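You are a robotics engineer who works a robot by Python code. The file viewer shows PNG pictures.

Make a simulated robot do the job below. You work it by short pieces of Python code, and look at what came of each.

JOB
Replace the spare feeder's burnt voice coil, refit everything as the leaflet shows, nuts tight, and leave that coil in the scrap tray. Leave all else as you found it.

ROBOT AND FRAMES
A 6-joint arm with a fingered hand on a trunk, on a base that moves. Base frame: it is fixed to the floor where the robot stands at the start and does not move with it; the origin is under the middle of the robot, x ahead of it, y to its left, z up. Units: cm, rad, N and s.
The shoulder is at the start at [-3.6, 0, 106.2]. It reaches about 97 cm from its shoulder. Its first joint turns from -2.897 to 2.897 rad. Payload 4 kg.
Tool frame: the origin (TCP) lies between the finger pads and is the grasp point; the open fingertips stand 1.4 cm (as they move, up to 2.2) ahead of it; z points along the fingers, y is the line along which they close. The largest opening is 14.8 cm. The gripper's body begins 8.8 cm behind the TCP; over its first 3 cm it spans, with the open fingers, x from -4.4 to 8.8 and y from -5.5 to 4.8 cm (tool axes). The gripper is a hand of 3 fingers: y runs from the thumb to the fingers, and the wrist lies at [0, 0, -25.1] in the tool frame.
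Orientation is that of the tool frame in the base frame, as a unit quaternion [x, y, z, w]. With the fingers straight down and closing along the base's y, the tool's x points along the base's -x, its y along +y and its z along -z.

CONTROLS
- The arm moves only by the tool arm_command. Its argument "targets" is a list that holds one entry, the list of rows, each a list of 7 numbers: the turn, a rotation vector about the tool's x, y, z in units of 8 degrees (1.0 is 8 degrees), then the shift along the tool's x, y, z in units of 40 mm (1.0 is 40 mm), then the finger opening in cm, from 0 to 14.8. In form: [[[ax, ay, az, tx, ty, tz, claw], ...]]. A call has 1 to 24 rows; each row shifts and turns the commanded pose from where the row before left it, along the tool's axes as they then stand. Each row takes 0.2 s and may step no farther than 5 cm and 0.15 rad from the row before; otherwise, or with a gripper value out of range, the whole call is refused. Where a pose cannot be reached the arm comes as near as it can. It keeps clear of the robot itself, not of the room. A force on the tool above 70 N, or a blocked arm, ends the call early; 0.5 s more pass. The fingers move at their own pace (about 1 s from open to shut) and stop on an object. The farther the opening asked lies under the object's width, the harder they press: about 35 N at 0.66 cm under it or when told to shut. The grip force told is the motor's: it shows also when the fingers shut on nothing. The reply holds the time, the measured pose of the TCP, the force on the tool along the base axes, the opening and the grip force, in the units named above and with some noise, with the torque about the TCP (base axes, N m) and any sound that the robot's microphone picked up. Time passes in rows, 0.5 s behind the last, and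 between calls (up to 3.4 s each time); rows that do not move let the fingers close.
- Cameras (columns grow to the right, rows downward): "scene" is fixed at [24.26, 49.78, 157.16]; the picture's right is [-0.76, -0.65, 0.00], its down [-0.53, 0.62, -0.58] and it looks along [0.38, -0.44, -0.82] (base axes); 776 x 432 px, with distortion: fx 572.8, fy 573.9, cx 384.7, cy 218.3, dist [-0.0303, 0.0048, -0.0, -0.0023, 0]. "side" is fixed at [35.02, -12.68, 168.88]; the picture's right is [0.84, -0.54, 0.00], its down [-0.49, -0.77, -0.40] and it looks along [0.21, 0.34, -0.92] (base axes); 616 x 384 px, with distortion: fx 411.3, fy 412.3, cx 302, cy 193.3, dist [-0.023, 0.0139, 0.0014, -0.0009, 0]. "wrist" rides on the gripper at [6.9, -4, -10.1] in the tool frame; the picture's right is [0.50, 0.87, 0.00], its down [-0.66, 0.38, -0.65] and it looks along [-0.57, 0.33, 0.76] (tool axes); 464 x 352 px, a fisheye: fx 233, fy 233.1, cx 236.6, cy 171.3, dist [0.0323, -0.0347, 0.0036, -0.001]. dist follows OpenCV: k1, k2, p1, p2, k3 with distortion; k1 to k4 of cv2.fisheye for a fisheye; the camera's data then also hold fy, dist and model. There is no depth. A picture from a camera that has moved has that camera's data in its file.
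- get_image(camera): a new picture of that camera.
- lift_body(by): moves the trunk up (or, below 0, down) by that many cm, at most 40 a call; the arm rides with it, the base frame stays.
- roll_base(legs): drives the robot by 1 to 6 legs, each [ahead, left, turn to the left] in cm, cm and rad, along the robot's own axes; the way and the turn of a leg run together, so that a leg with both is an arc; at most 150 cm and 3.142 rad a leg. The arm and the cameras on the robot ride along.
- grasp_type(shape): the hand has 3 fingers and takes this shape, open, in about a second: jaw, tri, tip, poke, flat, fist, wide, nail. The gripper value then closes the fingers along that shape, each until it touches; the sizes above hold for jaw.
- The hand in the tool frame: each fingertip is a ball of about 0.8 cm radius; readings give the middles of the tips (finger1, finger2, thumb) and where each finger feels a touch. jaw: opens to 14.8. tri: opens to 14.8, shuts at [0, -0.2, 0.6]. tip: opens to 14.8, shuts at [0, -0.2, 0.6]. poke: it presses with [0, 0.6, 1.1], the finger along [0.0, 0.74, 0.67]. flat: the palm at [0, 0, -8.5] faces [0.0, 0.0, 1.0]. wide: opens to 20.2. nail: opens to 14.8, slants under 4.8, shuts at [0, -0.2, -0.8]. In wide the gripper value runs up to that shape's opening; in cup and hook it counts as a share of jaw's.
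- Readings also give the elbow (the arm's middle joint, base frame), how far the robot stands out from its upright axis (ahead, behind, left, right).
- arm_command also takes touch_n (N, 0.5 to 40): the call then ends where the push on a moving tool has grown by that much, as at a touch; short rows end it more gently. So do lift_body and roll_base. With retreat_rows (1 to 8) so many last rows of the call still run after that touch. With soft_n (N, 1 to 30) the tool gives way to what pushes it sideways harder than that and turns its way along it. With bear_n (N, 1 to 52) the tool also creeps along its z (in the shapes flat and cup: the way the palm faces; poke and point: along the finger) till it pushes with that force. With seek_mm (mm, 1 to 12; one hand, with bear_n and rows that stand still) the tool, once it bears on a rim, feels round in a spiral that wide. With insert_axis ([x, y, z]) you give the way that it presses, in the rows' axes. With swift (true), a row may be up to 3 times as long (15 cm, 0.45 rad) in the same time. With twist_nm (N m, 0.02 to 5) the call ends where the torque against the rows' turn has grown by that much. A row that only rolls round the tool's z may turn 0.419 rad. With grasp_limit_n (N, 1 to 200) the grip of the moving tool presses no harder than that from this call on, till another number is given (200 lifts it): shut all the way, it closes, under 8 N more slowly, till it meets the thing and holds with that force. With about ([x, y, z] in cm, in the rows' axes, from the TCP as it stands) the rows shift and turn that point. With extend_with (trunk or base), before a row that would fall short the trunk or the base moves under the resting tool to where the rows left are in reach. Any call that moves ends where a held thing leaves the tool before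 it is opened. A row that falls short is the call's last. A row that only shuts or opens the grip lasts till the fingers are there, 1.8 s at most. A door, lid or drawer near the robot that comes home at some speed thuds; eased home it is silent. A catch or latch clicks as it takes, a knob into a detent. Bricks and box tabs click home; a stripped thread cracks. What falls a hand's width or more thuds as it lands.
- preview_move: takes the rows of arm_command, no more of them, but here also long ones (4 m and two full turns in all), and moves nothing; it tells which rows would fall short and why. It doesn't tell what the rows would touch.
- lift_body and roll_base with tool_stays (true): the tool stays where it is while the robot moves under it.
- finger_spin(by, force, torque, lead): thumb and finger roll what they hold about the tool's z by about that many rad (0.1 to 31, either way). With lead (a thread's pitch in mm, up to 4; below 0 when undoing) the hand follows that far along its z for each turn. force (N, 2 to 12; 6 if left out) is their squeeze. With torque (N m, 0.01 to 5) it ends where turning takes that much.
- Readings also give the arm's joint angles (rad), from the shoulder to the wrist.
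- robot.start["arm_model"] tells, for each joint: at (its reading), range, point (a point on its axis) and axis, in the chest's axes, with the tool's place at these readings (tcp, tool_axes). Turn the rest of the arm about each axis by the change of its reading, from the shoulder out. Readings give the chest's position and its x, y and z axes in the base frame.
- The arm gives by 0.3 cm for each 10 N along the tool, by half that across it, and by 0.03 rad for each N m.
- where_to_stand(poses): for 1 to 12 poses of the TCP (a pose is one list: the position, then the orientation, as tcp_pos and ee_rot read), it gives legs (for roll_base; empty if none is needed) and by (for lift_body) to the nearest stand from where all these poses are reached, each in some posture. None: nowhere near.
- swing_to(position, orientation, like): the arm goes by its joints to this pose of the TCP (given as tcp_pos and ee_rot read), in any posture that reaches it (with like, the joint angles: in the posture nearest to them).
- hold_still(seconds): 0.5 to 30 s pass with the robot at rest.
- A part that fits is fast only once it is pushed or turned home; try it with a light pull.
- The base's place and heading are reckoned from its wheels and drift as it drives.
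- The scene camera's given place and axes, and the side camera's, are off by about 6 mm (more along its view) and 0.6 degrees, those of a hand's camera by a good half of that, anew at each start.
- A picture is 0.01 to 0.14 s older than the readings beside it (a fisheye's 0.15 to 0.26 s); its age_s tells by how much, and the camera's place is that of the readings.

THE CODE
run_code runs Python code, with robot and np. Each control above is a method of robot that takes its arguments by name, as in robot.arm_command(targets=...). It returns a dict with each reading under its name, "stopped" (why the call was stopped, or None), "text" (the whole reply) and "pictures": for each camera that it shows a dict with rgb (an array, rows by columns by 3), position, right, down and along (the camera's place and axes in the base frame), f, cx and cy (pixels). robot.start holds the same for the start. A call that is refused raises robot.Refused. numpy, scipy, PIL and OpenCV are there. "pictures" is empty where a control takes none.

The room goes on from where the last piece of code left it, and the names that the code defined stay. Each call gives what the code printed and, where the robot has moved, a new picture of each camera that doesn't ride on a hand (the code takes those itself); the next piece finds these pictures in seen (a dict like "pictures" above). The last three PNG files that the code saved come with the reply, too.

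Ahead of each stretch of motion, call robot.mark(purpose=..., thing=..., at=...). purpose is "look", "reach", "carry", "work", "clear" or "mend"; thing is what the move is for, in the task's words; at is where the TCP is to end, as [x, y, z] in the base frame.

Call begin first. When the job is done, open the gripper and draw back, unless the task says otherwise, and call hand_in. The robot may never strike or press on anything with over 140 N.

Request:
begin()

```text
The code runs in /workdir/runs/start0.
time_s: 0.0
tcp_pos: [35.82, -18.03, 95.52]
ee_rot: [0.0, 1.0, 0.0, 0.0]
ft_force: [0.6, -0.1, -0.3]
moment: [0.0, -0.01, -0.01]
finger_gap: 14.79
grasp_force: 0.1
shape: jaw
fingertips: [[7.13, 4.13, 0.56], [-7.13, 4.16, 0.62], [-0.05, -8.22, 0.62]]
joint angles: [0.463, 0.15, 0.0, 1.99, 0.103, 0.848, -2.096]
elbow: [10.99, -4.31, 140.67]
trunk travel left (down, up): [-21.4, 10.3]
robot x, y, heading: [0.01, 0.22, 0.007]
stands out: [44.0, 30.5, 35.2, 27.2]
chest position: [-6.54, -0.03, 106.76]
chest axes: [[0.9848, 0.0, -0.1735], [0.0, 1.0, 0.0], [0.1735, 0.0, 0.9848]]
at 0 s; pictures: scene, side
```

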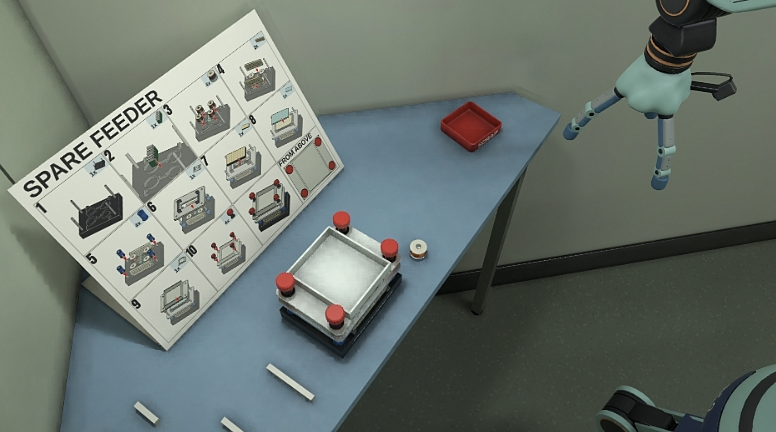

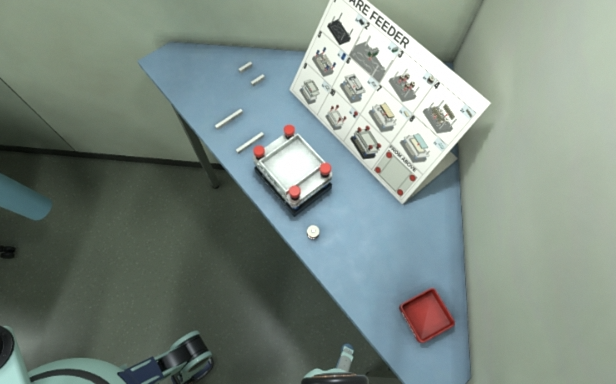

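```python
import cv2, json, os
from PIL import Image
print(robot.start.keys())
print({k:v for k,v in robot.start.items() if k not in('pictures',)})
P=robot.start['pictures']
for k,v in P.items(): print(k,{a:b for a,b in v.items() if a!='rgb'})
def crop(img,x0,y0,x1,y1,s,name):
    im=cv2.resize(img[y0:y1,x0:x1],None,fx=s,fy=s,interpolation=cv2.INTER_CUBIC)
    Image.fromarray(im).save(name)
crop(P['scene']['rgb'],0,0,360,360,4,'a.png')
crop(P['side']['rgb'],280,0,500,220,6,'b.png')
w=robot.get_image(camera='wrist')
print(w.keys())
print({a:b for a,b in w['pictures']['wrist'].items() if a!='rgb'})
crop(w['pictures']['wrist']['rgb'],0,0,464,352,2,'c.png')
```

```text
dict_keys(['stopped', 'text', 'time_s', 'tcp_pos', 'ee_rot', 'ft_force', 'moment', 'finger_gap', 'grasp_force', 'shape', 'fingertips', 'joint angles', 'elbow', 'trunk travel left (down, up)', 'robot x, y, heading', 'stands out', 'chest position', 'chest axes', 'pictures', 'arm_model'])
{'stopped': None, 'text': 'time_s: 0.0\ntcp_pos: [35.82, -18.03, 95.52]\nee_rot: [0.0, 1.0, 0.0, 0.0]\nft_force: [0.6, -0.1, -0.3]\nmoment: [0.0, -0.01, -0.01]\nfinger_gap: 14.79\ngrasp_force: 0.1\nshape: jaw\nfingertips: [[7.13, 4.13, 0.56], [-7.13, 4.16, 0.62], [-0.05, -8.22, 0.62]]\njoint angles: [0.463, 0.15, 0.0, 1.99, 0.103, 0.848, -2.096]\nelbow: [10.99, -4.31, 140.67]\ntrunk travel left (down, up): [-21.4, 10.3]\nrobot x, y, heading: [0.01, 0.22, 0.007]\nstands out: [44.0, 30.5, 35.2, 27.2]\nchest position: [-6.54, -0.03, 106.76]\nchest axes: [[0.9848, 0.0, -0.1735], [0.0, 1.0, 0.0], [0.1735, 0.0, 0.9848]]', 'time_s': 0.0, 'tcp_pos': [35.82, -18.03, 95.52], 'ee_rot': [0.0, 1.0, 0.0, 0.0], 'ft_force': [0.6, -0.1, -0.3], 'moment': [0.0, -0.01, -0.01], 'finger_gap': 14.79, 'grasp_force': 0.1, 'shape': 'jaw', 'fingertips':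 [[7.13, 4.13, 0.56], [-7.13, 4.16, 0.62], [-0.05, -8.22, 0.62]], 'joint angles': [0.463, 0.15, 0.0, 1.99, 0.103, 0.848, -2.096], 'elbow': [10.99, -4.31, 140.67], 'trunk travel left (down, up)': [-21.4, 10.3], 'robot x, y, heading': [0.01, 0.22, 0.007], 'stands out': [44.0, 30.5, 35.2, 27.2], 'chest position': [-6.54, -0.03, 106.76], 'chest axes': [[0.9848, 0.0, -0.1735], [0.0, 1.0, 0.0], [0.1735, 0.0, 0.9848]], 'arm_model': {'at': [0.46269, 0.14975, 0.0, 1.98968, 0.1035, 0.84858, -2.09597], 'range': [[-2.86234, 2.86234], [-1.46608, 2.05949], [0.0, 0.0], [0.03491, 2.56563], [-2.86234, 2.86234], [-2.00713, 2.00713], [-3.00197, 3.00197]], 'point': [[3.0, 0.0, -16.75], [3.0, 0.0, 0.0], [4.5, -0.75, 11.11], [11.36, -4.17, 36.45], [21.53, -9.24, 33.7], [39.25, -18.08, 21.05], [40.47, -18.08, 14.16]], 'axis': [[0.0, 0.0, -1.0], [0.4463, 0.8949, 0.0], [0.0, 0.0, 0.0], [0.4463, 0.8949, 0.0], [0.7541, -0.3761, -0.5384], [0.4937, 0.8653, 0.087], [0.1736, 0.0, -0.9848]], 'slides': [False, False, False, False, False, False, False], 'tcp': [43.61, -18.08, -3.63], 'tool_axes': [[-0.9848, 0.0, -0.1736], [0.0, 1.0, 0.0], [0.1736, 0.0, -0.9848]]}}
scene {'position': array([ 24.26,  49.78, 157.16]), 'right': array([-0.7599, -0.65  ,  0.    ]), 'down': array([-0.5298,  0.6194, -0.5794]), 'along': array([ 0.3766, -0.4403, -0.8151]), 'f': 572.8, 'cx': 384.7, 'cy': 218.3, 'fy': 573.9, 'dist': array([-0.0303,  0.0048, -0.    , -0.0023,  0.    ]), 'model': 'radial', 'age_s': 0.089}
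wrist {'position': array([ 28.81, -22.12, 105.6 ]), 'right': array([-4.986e-01,  8.668e-01,  1.000e-04]), 'down': array([0.6564, 0.3775, 0.6532]), 'along': array([ 0.5662,  0.3258, -0.7572]), 'f': 233.0, 'cx': 236.6, 'cy': 171.3, 'fy': 233.1, 'dist': array([ 0.0323, -0.0347,  0.0036, -0.001 ]), 'model': 'fisheye', 'age_s': 0.219}
side {'position': array([ 35.02, -12.68, 168.88]), 'right': array([ 0.8443, -0.5358,  0.    ]), 'down': array([-0.4913, -0.7742, -0.399 ]), 'along': array([ 0.2138,  0.3369, -0.9169]), 'f': 411.3, 'cx': 302.0, 'cy': 193.3, 'fy': 412.3, 'dist': array([-0.023 ,  0.0139,  0.0014, -0.0009,  0.    ]), 'model': 'radial', 'age_s': 0.063}
dict_keys(['stopped', 'text', 'taken', 'pictures'])
{'position': array([ 28.81, -22.12, 105.6 ]), 'right': array([-4.986e-01,  8.668e-01,  1.000e-04]), 'down': array([0.6564, 0.3775, 0.6532]), 'along': array([ 0.5662,  0.3258, -0.7572]), 'f': 233.0, 'cx': 236.6, 'cy': 171.3, 'fy': 233.1, 'dist': array([ 0.0323, -0.0347,  0.0036, -0.001 ]), 'model': 'fisheye', 'age_s': 0.219}
at 0 s; pictures: a.png, b.png, c.png
```

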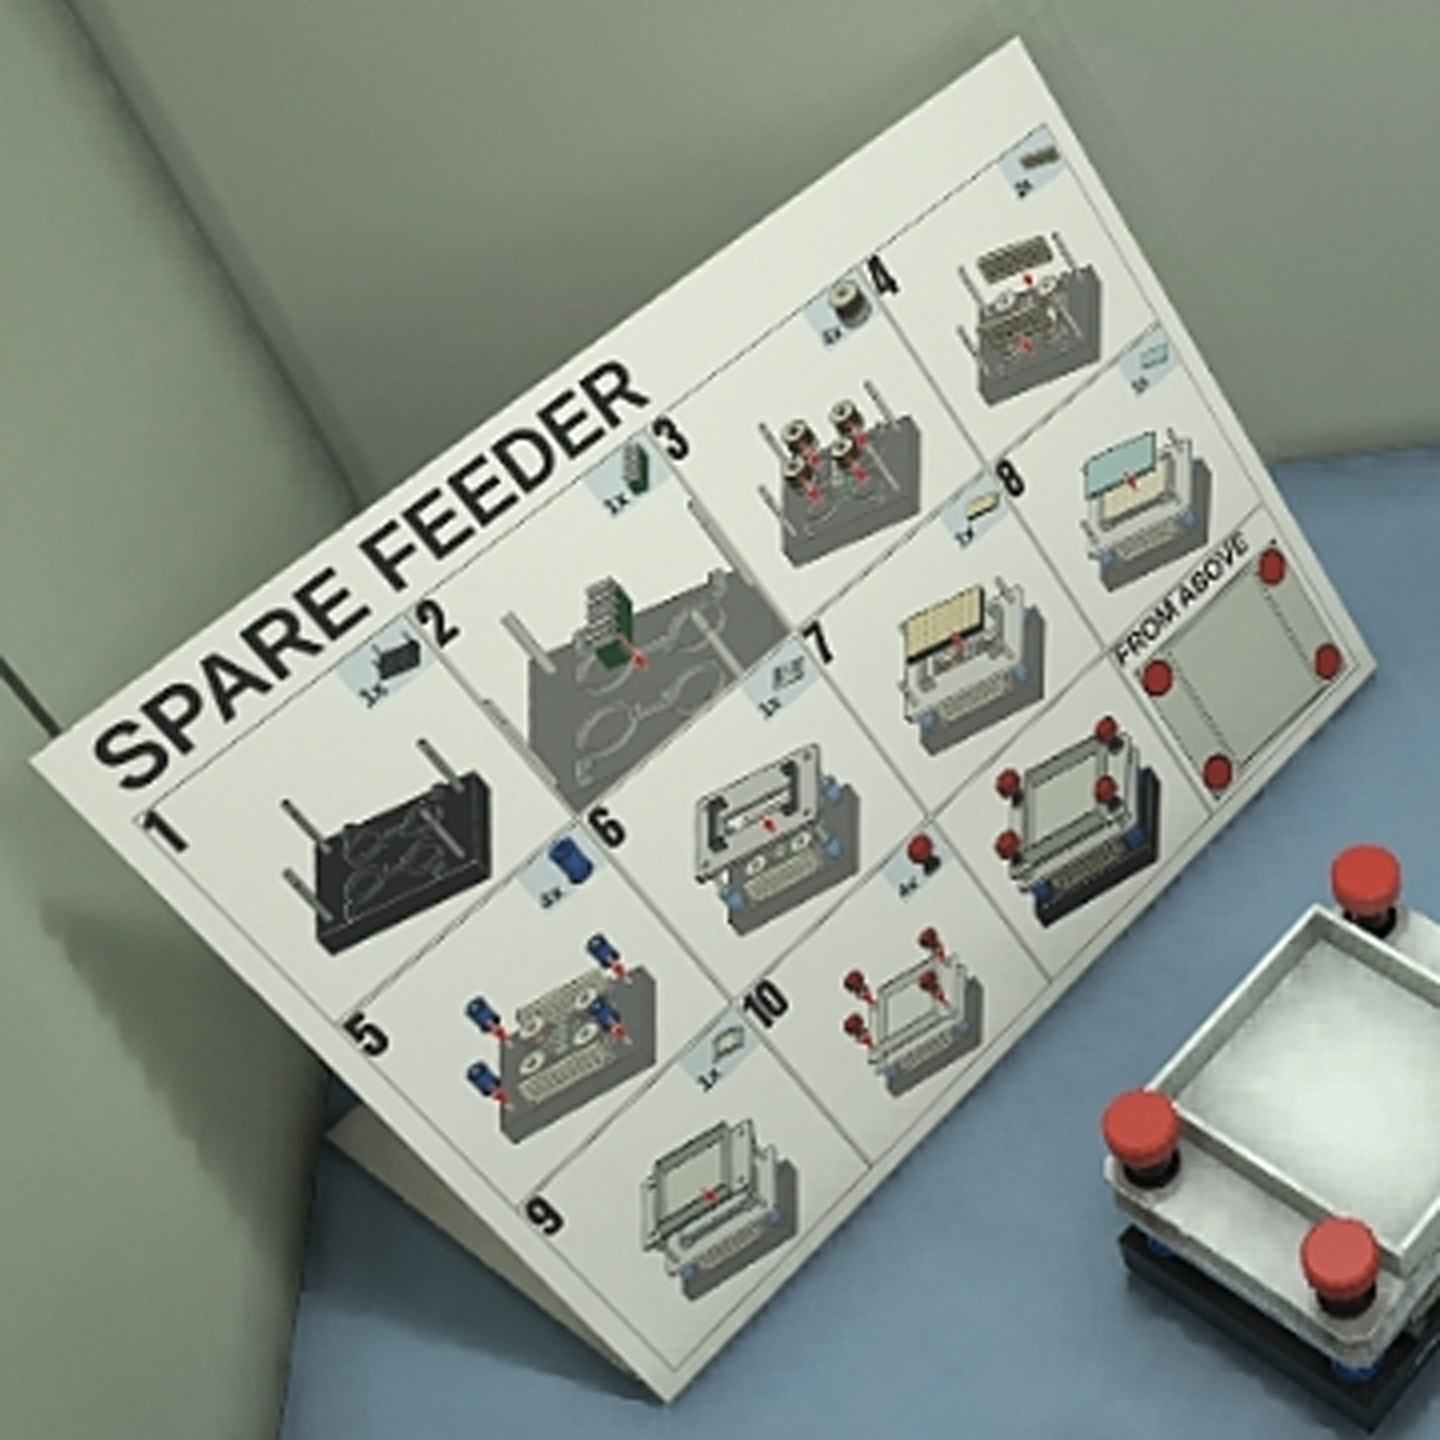

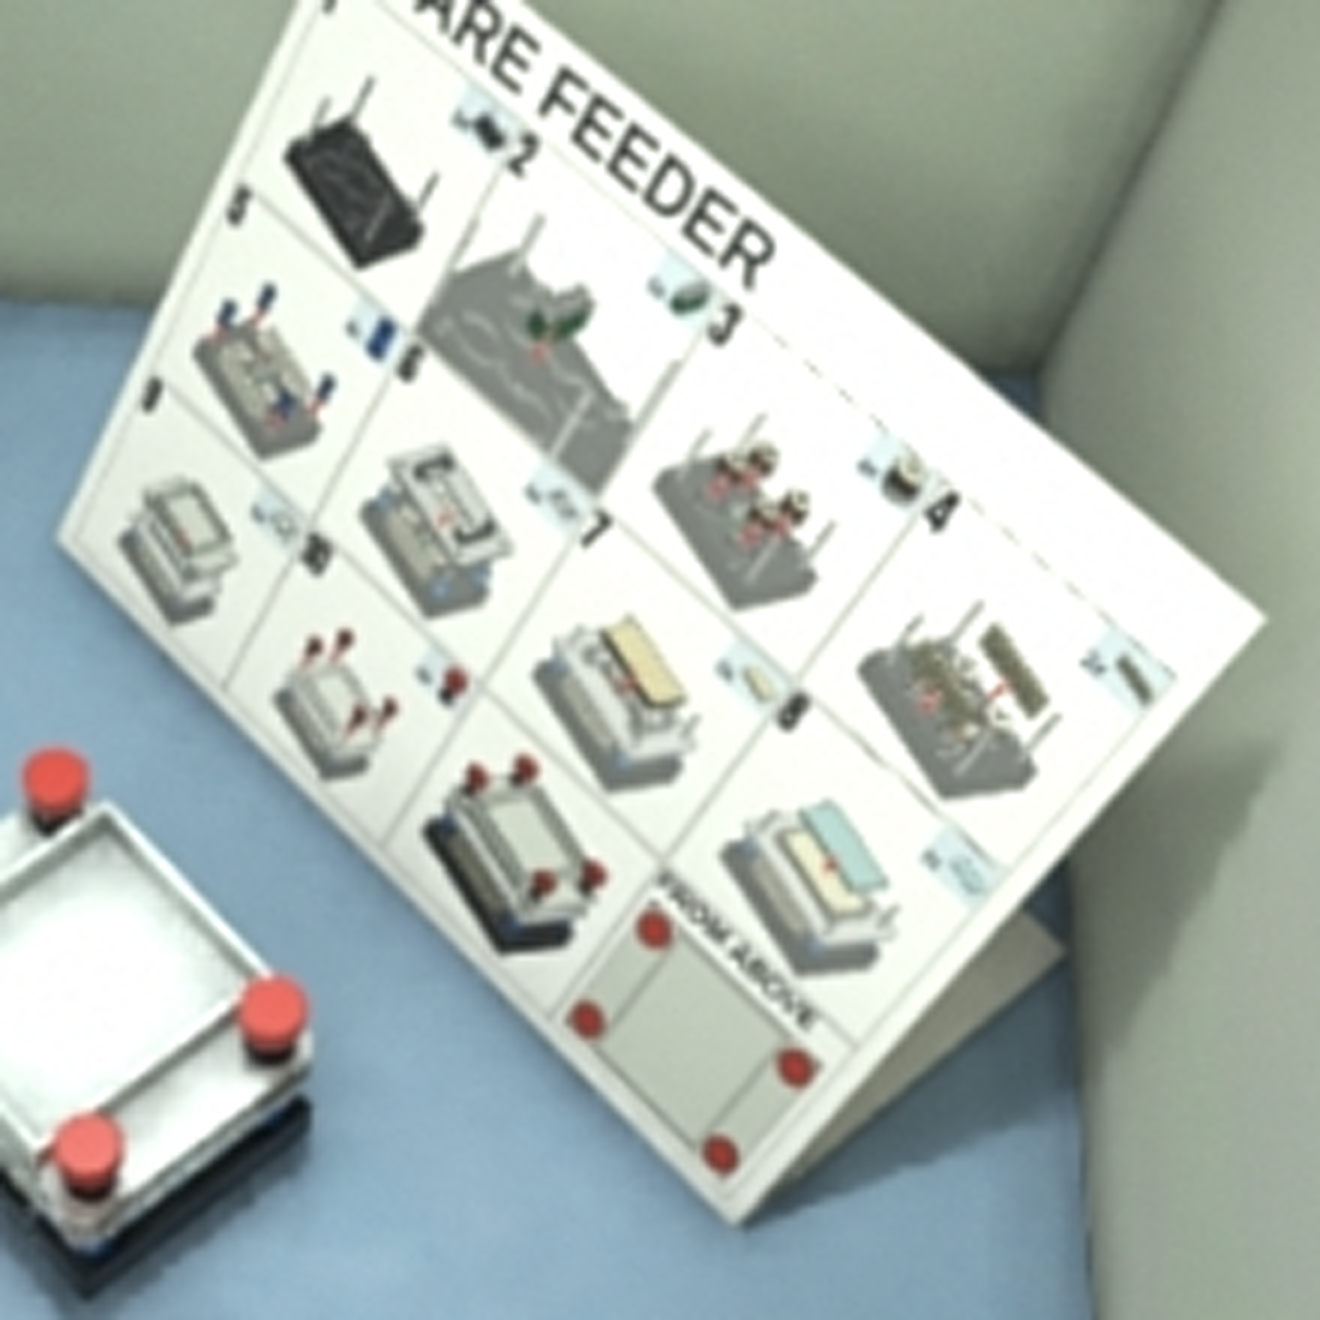

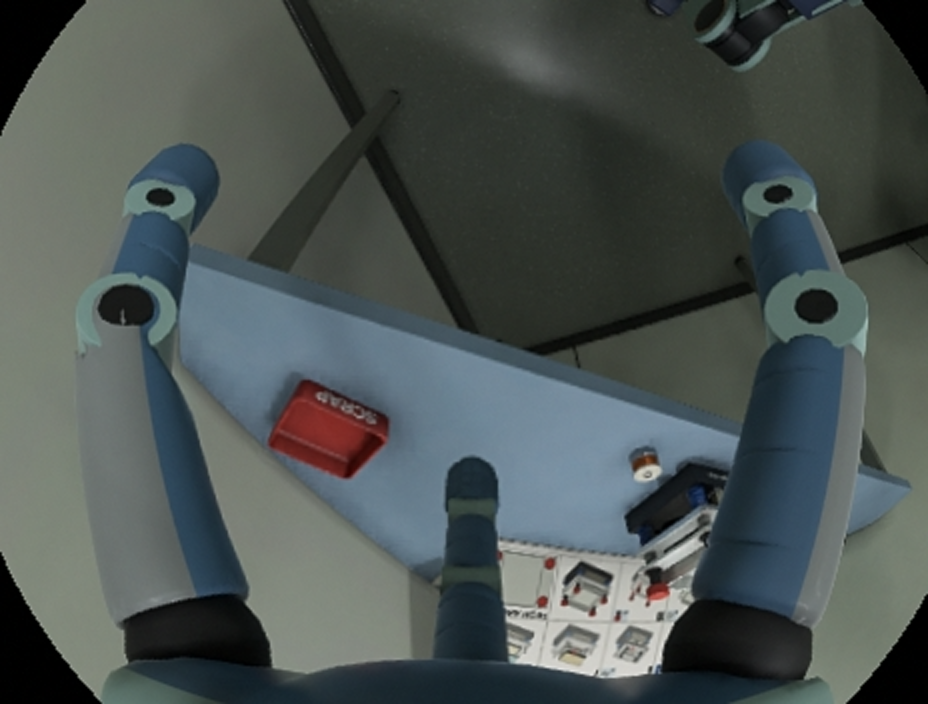

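```python
def grab(cam,n=1):
    ims=[]
    for i in range(n):
        p=robot.get_image(camera=cam)['pictures'][cam]
        ims.append(p['rgb'].astype(np.float32))
    p=dict(p); p['rgb']=np.clip(np.mean(ims,0),0,255).round().astype(np.uint8); p['f32']=np.mean(ims,0)
    return p
S0=grab('scene',12); D0=grab('side',12)
def rect(img,src,W,H,name):
    M=cv2.getPerspectiveTransform(np.float32(src),np.float32([[0,0],[W,0],[W,H],[0,H]]))
    o=cv2.warpPerspective(img,M,(W,H),flags=cv2.INTER_LANCZOS4)
    Image.fromarray(o).save(name); return o
o=rect(S0['rgb'],[[7.5,190],[254,9],[344,167],[166.5,350]],1600,1300,'a.png')
crop(S0['rgb'],250,190,450,380,7,'b.png')
crop(D0['rgb'],200,50,360,250,7,'c.png')
```

```text
at 0 s; pictures: a.png, b.png, c.png
```

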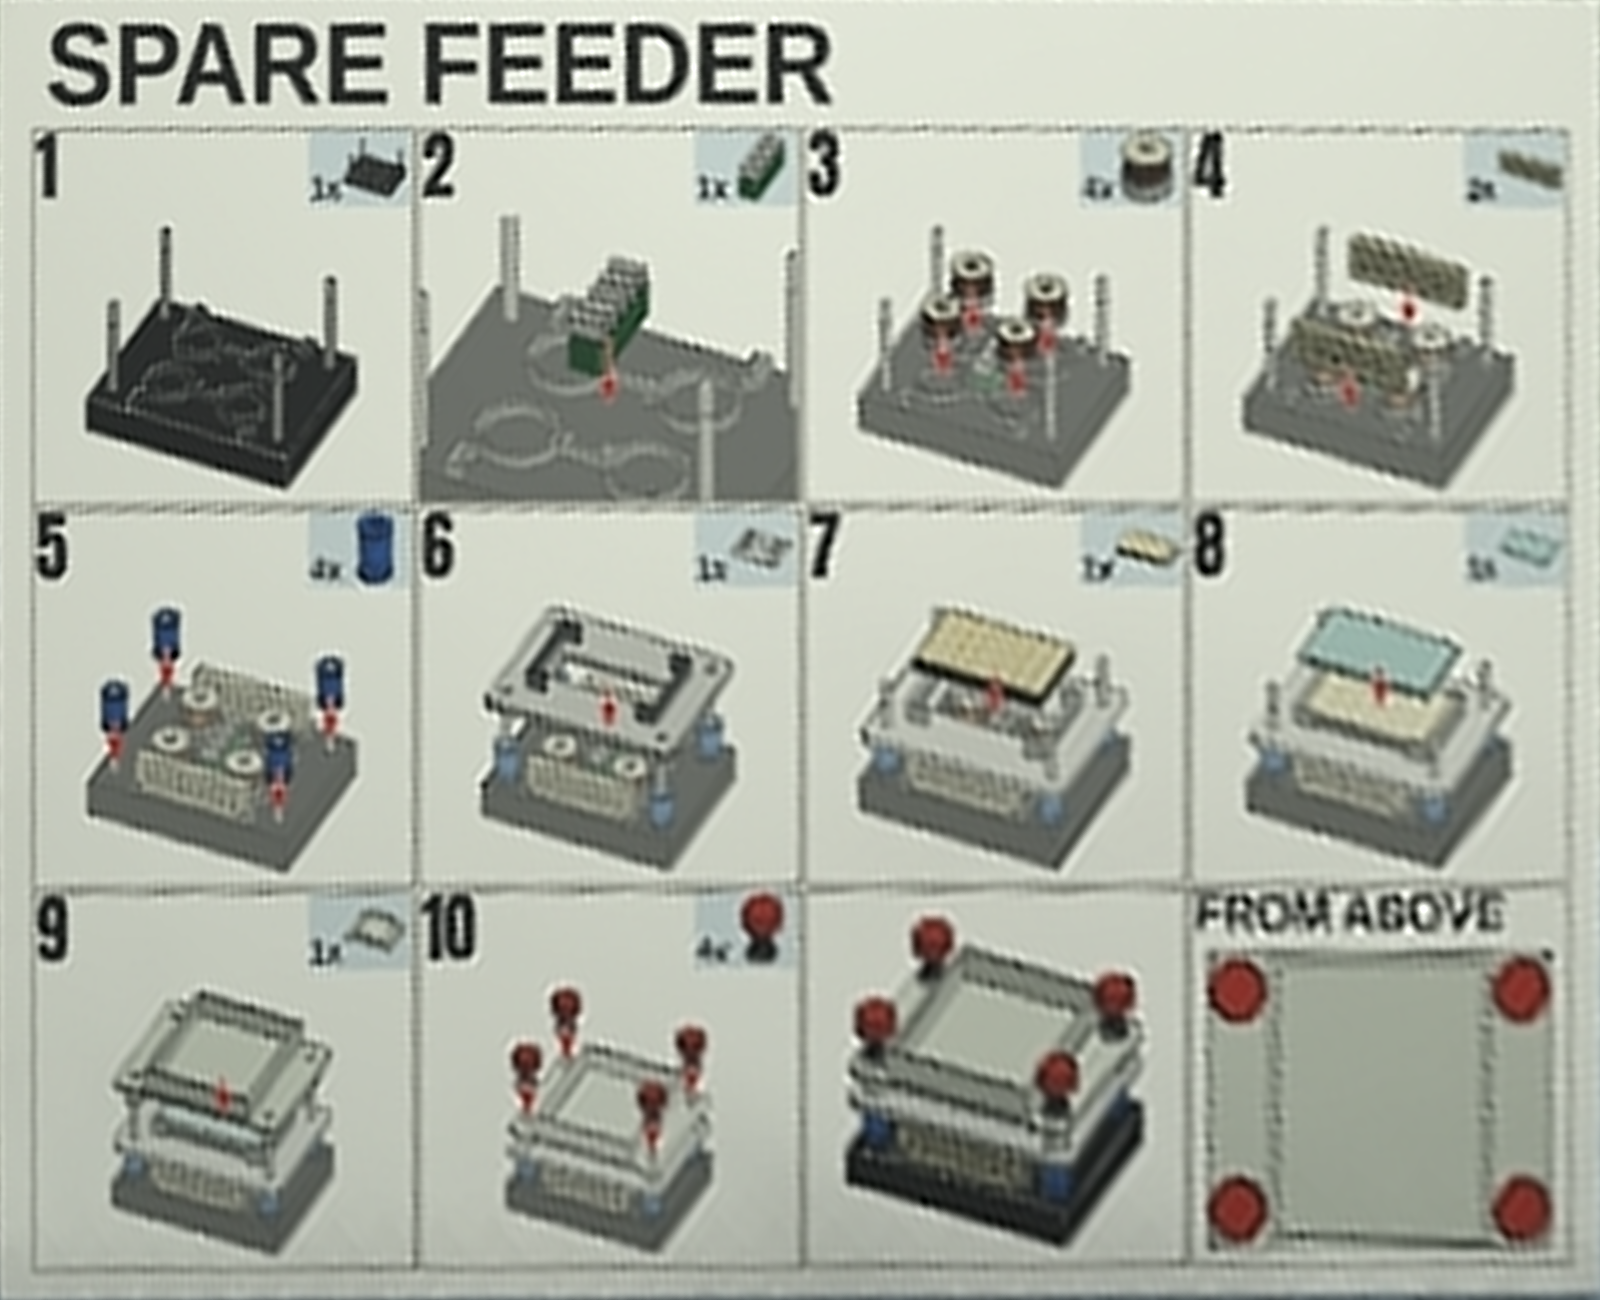

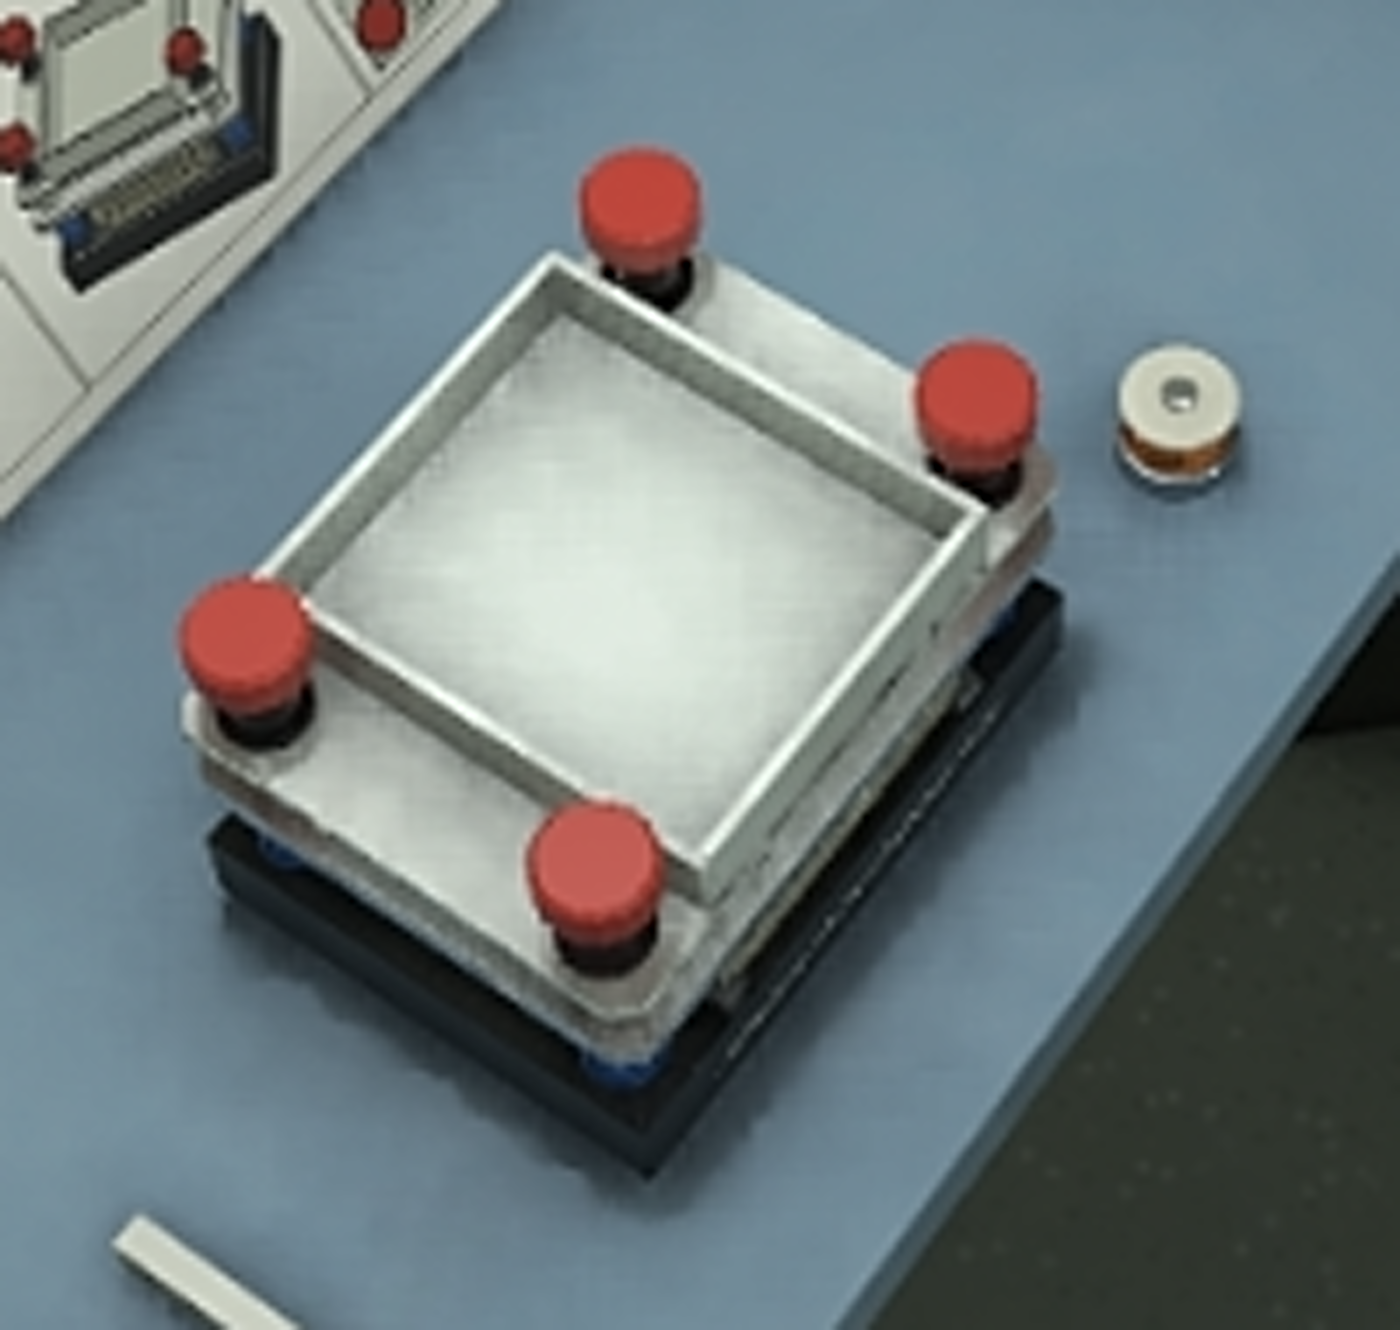

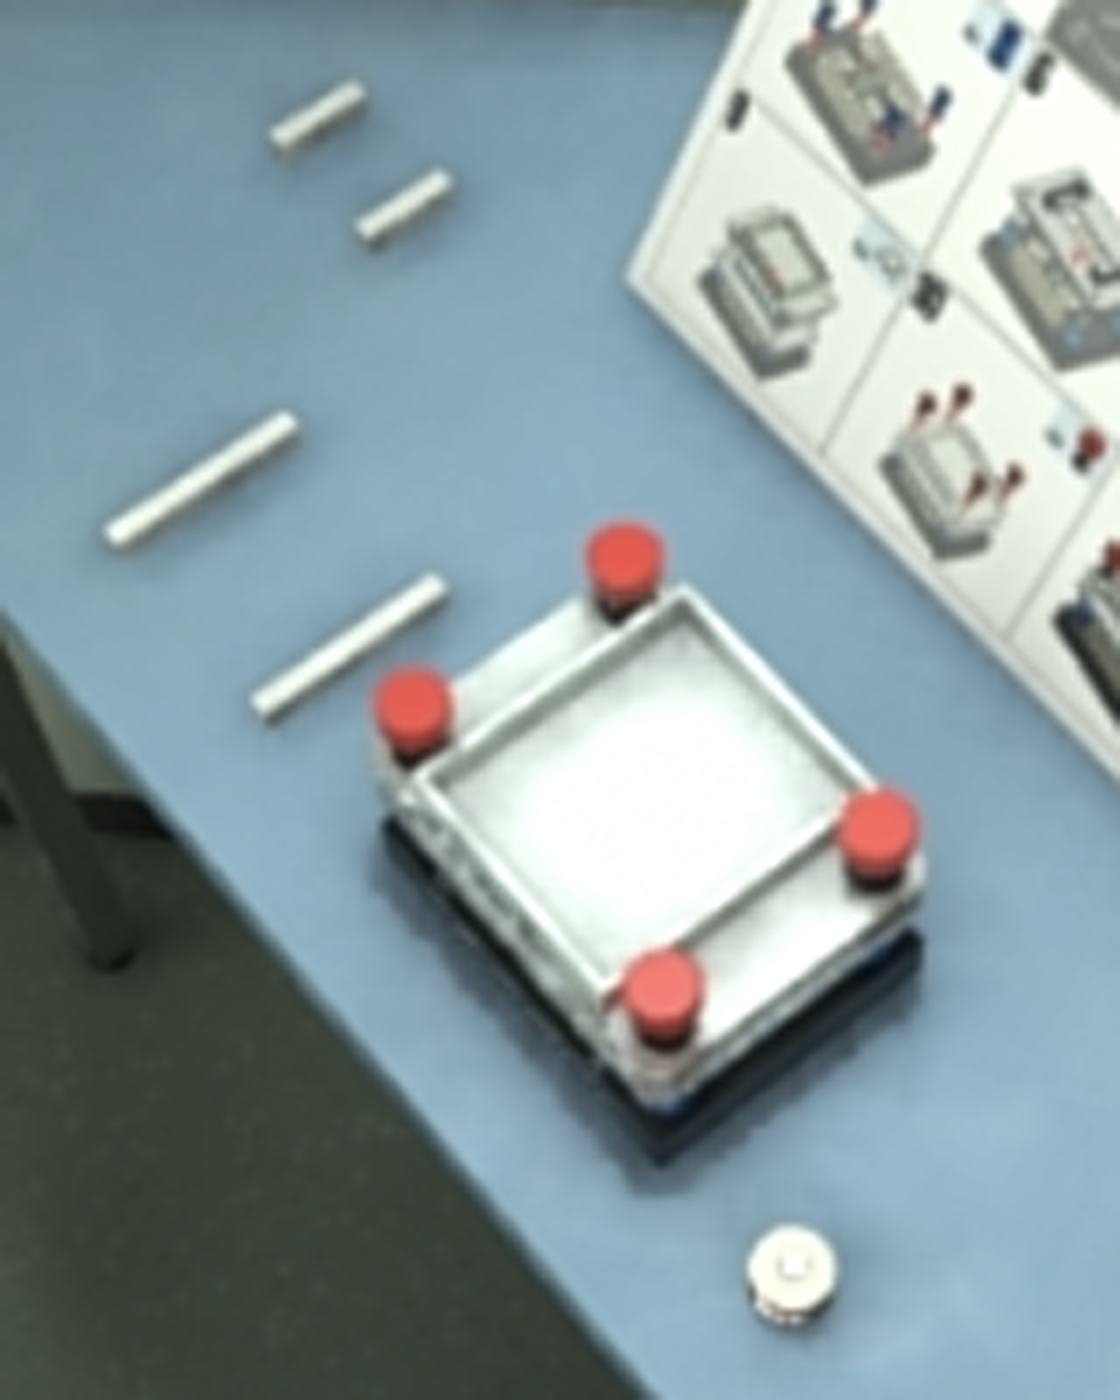

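```python
from scipy.spatial.transform import Rotation as Rot
from scipy.optimize import least_squares
np.set_printoptions(precision=2,suppress=True,linewidth=150)
def Kof(c): return np.array([[c['f'],0,c['cx']],[0,c.get('fy',c['f']),c['cy']],[0,0,1.]])
def Rof(c): return np.array([c['right'],c['down'],c['along']],float)
def ray(c,uv):
    uv=np.array(uv,float).reshape(-1,1,2)
    if c['model']=='fisheye': n=cv2.fisheye.undistortPoints(uv,Kof(c),np.array(c['dist'],float)).reshape(-1,2)
    else: n=cv2.undistortPoints(uv,Kof(c),np.array(c['dist'],float)).reshape(-1,2)
    d=np.c_[n,np.ones(len(n))]@Rof(c); d/=np.linalg.norm(d,axis=1,keepdims=True)
    return d[0] if len(d)==1 else d
def proj(c,X):
    X=np.array(X,float).reshape(-1,3); Y=(X-c['position'])@Rof(c).T
    if c['model']=='fisheye':
        r=np.hypot(Y[:,0],Y[:,1]); th=np.arctan2(r,Y[:,2]); k=c['dist']
        td=th*(1+k[0]*th**2+k[1]*th**4+k[2]*th**6+k[3]*th**8)
        uv=np.c_[c['f']*td*Y[:,0]/np.maximum(r,1e-9)+c['cx'],c['fy']*td*Y[:,1]/np.maximum(r,1e-9)+c['cy']]
    else: uv=cv2.projectPoints(Y,np.zeros(3),np.zeros(3),Kof(c),np.array(c['dist'],float))[0].reshape(-1,2)
    return uv[0] if len(uv)==1 else uv
def onz(c,uv,z):
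    d=ray(c,uv); p=np.array(c['position'],float)
    return p+d*((z-p[2])/d[...,2:3] if d.ndim>1 else (z-p[2])/d[2])
def tri(obs):
    A=np.zeros((3,3));b=np.zeros(3)
    for c,uv in obs:
        d=ray(c,uv);M=np.eye(3)-np.outer(d,d);A+=M;b+=M@c['position']
    X=np.linalg.solve(A,b)
    return X,[np.round(proj(c,X)-uv,1) for c,uv in obs]
def cs(x,y,x0=250,y0=190,s=7): return [x0+(x+.5)/s-.5,y0+(y+.5)/s-.5]
def cd(x,y): return cs(x,y,200,50,7)
pairs={'nutFR':(cs(640,193),cd(879,826)),'nutNR':(cs(977,388),cd(663,986)),'nutFL':(cs(246,628),cd(625,556)),'nutNL':(cs(595,857),cd(412,703)),
'coil':(cs(1179,394),cd(793,1266)),'rimNL':(cs(703,865),cd(412,778)),'rimFL':(cs(255,578),cd(682,588)),'baseNR':(cs(1062,597),cd(660,1135))}
for k,(a,b) in pairs.items(): print(k,*tri([(S0,a),(D0,b)]))
crop(S0['rgb'],100,330,340,432,6,'a.png')
crop(S0['rgb'],420,80,580,180,6,'b.png')
crop(D0['rgb'],380,270,480,384,8,'c.png')
```

```text
nutFR [59.99 18.06 91.27] [array([-2.5, -1.7]), array([-1.3,  1.5])]
nutNR [51.77 17.16 91.17] [array([-2.3, -1.4]), array([-1.2,  1.3])]
nutFL [58.59 30.24 91.4 ] [array([-2. , -1.4]), array([-0.9,  1.1])]
nutNL [50.37 29.37 91.26] [array([-1.8, -1.1]), array([-0.8,  0.9])]
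coil [51.93 10.12 82.55] [array([-2.6, -1.6]), array([-1.5,  1.6])]
rimNL [49.28 27.78 89.94] [array([-1.9, -1.2]), array([-0.9,  1. ])]
rimFL [59.9  28.97 90.11] [array([-1.9, -1.3]), array([-0.9,  1.1])]
baseNR [50.57 15.94 82.92] [array([-3.2, -2. ]), array([-1.8,  1.8])]
at 0 s; pictures: a.png, b.png, c.png
```

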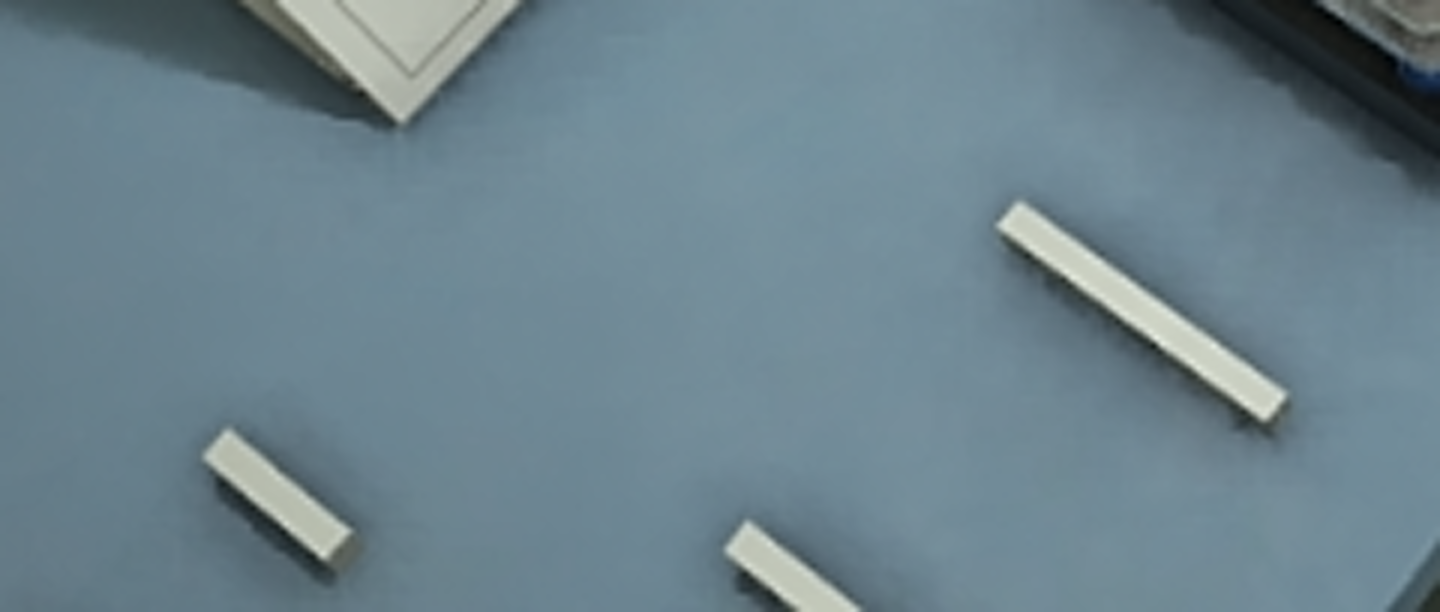

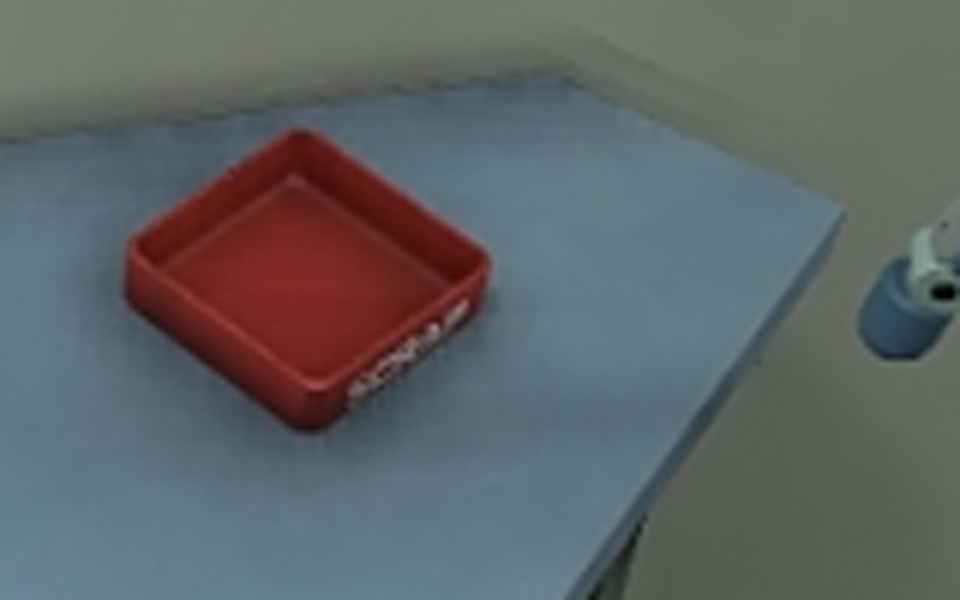

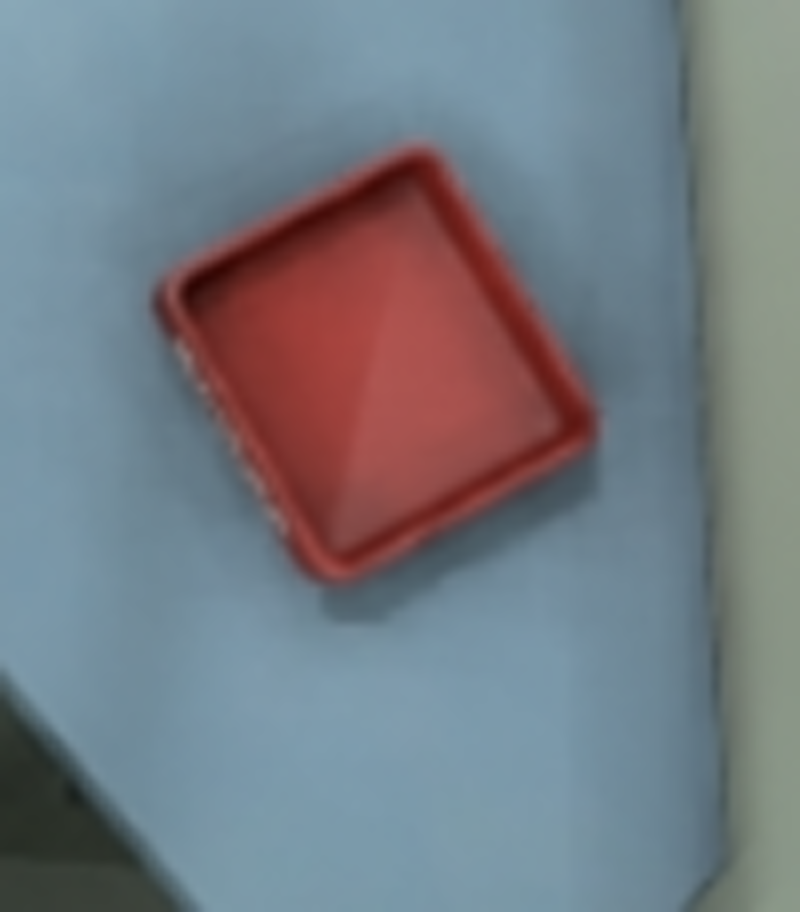

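```python
def c6(x,y): return cs(x,y,100,330,6)
def cb(x,y): return cs(x,y,420,80,6)
def cc(x,y): return cs(x,y,380,270,8)
def cl(x,y): return cs(x,y,280,0,6)
pairs2={'L1far':(c6(1008,212),cd(441,584)),'L1near':(c6(1277,409),cd(256,708)),'L2far':(c6(736,535),cd(293,420)),
'S1far':(c6(215,443),cd(447,179)),'S1near':(c6(340,548),cd(361,232)),
'leafBL':(c6(401,124),cd(626,278)),'leafBR':([344,167],cl(737,1226)),'leafTR':([254,9],cl(1267,620)),
'scr1':(cb(315,388),cc(165,288)),'scr2':(cb(128,250),cc(427,148)),'scr3':(cb(299,130),cc(595,428)),'scr4':(cb(490,260),cc(335,578))}
for k,(a,b) in pairs2.items(): print(k,*tri([(S0,a),(D0,b)]))
for n,uv in dict(L2near=cd(110,538),S2far=cd(361,91),S2near=cd(274,140)).items(): print(n,onz(D0,uv,81.5))
for uv in [(139,62),(168,42),(300,50),(200,139),(300,255),(400,378),(465,280),(458,160)]: print(uv,onz(D0,uv,80.5))
# top view mosaics
def topview(c,z,x0,x1,y0,y1,s):
    xs=np.arange(x1,x0,-1/s); ys=np.arange(y1,y0,-1/s)
    Y,X=np.meshgrid(ys,xs); uv=proj(c,np.c_[X.ravel(),Y.ravel(),np.full(X.size,z)]).reshape(*X.shape,2).astype(np.float32)
    return cv2.remap(c['rgb'],uv[...,0],uv[...,1],cv2.INTER_CUBIC)
Image.fromarray(np.vstack([topview(D0,80.5,35,90,-30,70,12),topview(S0,80.5,35,90,-30,70,12)])).save('a.png')
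```

```text
L1far [55.58 38.17 81.68] [array([-1.5, -0.9]), array([-0.6,  0.7])]
L1near [47.71 37.38 81.58] [array([-1.3, -0.8]), array([-0.6,  0.6])]
L2far [54.57 47.   81.78] [array([-1.2, -0.8]), array([-0.5,  0.5])]
S1far [64.67 53.2  82.06] [array([-1.2, -0.8]), array([-0.4,  0.6])]
S1near [60.71 52.79 82.07] [array([-1.2, -0.8]), array([-0.4,  0.6])]
leafBL [68.   45.95 81.58] [array([-1.9, -1.2]), array([-0.7,  1. ])]
leafBR [72.95  4.77 80.78] [array([-3.5, -2.6]), array([-2.2,  2.5])]
leafTR [ 87.25   6.43 107.06] [array([-3.8, -3.7]), array([-2.6,  3.5])]
scr1 [ 58.22 -13.01  82.18] [array([-2.9, -1.8]), array([-2.1,  2.2])]
scr2 [ 66.01 -13.91  82.28] [array([-3.5, -2.4]), array([-2.5,  2.7])]
scr3 [ 65.13 -21.66  82.24] [array([-3.4, -2.2]), array([-2.6,  2.8])]
scr4 [ 57.39 -20.9   82.09] [array([-3.4, -2. ]), array([-2.5,  2.7])]
L2near [46.86 46.38 81.5 ]
S2far [64.39 59.19 81.5 ]
S2near [60.41 58.9  81.5 ]
(139, 62) [38.95 76.75 80.5 ]
(168, 42) [48.67 78.98 80.5 ]
(300, 50) [78.35 56.6  80.5 ]
(200, 139) [42.08 45.83 80.5 ]
(300, 255) [47.35  7.56 80.5 ]
(400, 378) [ 50.76 -23.92  80.5 ]
(465, 280) [ 74.43 -16.19  80.5 ]
(458, 160) [92.52  6.88 80.5 ]
at 0 s; pictures: a.png
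```

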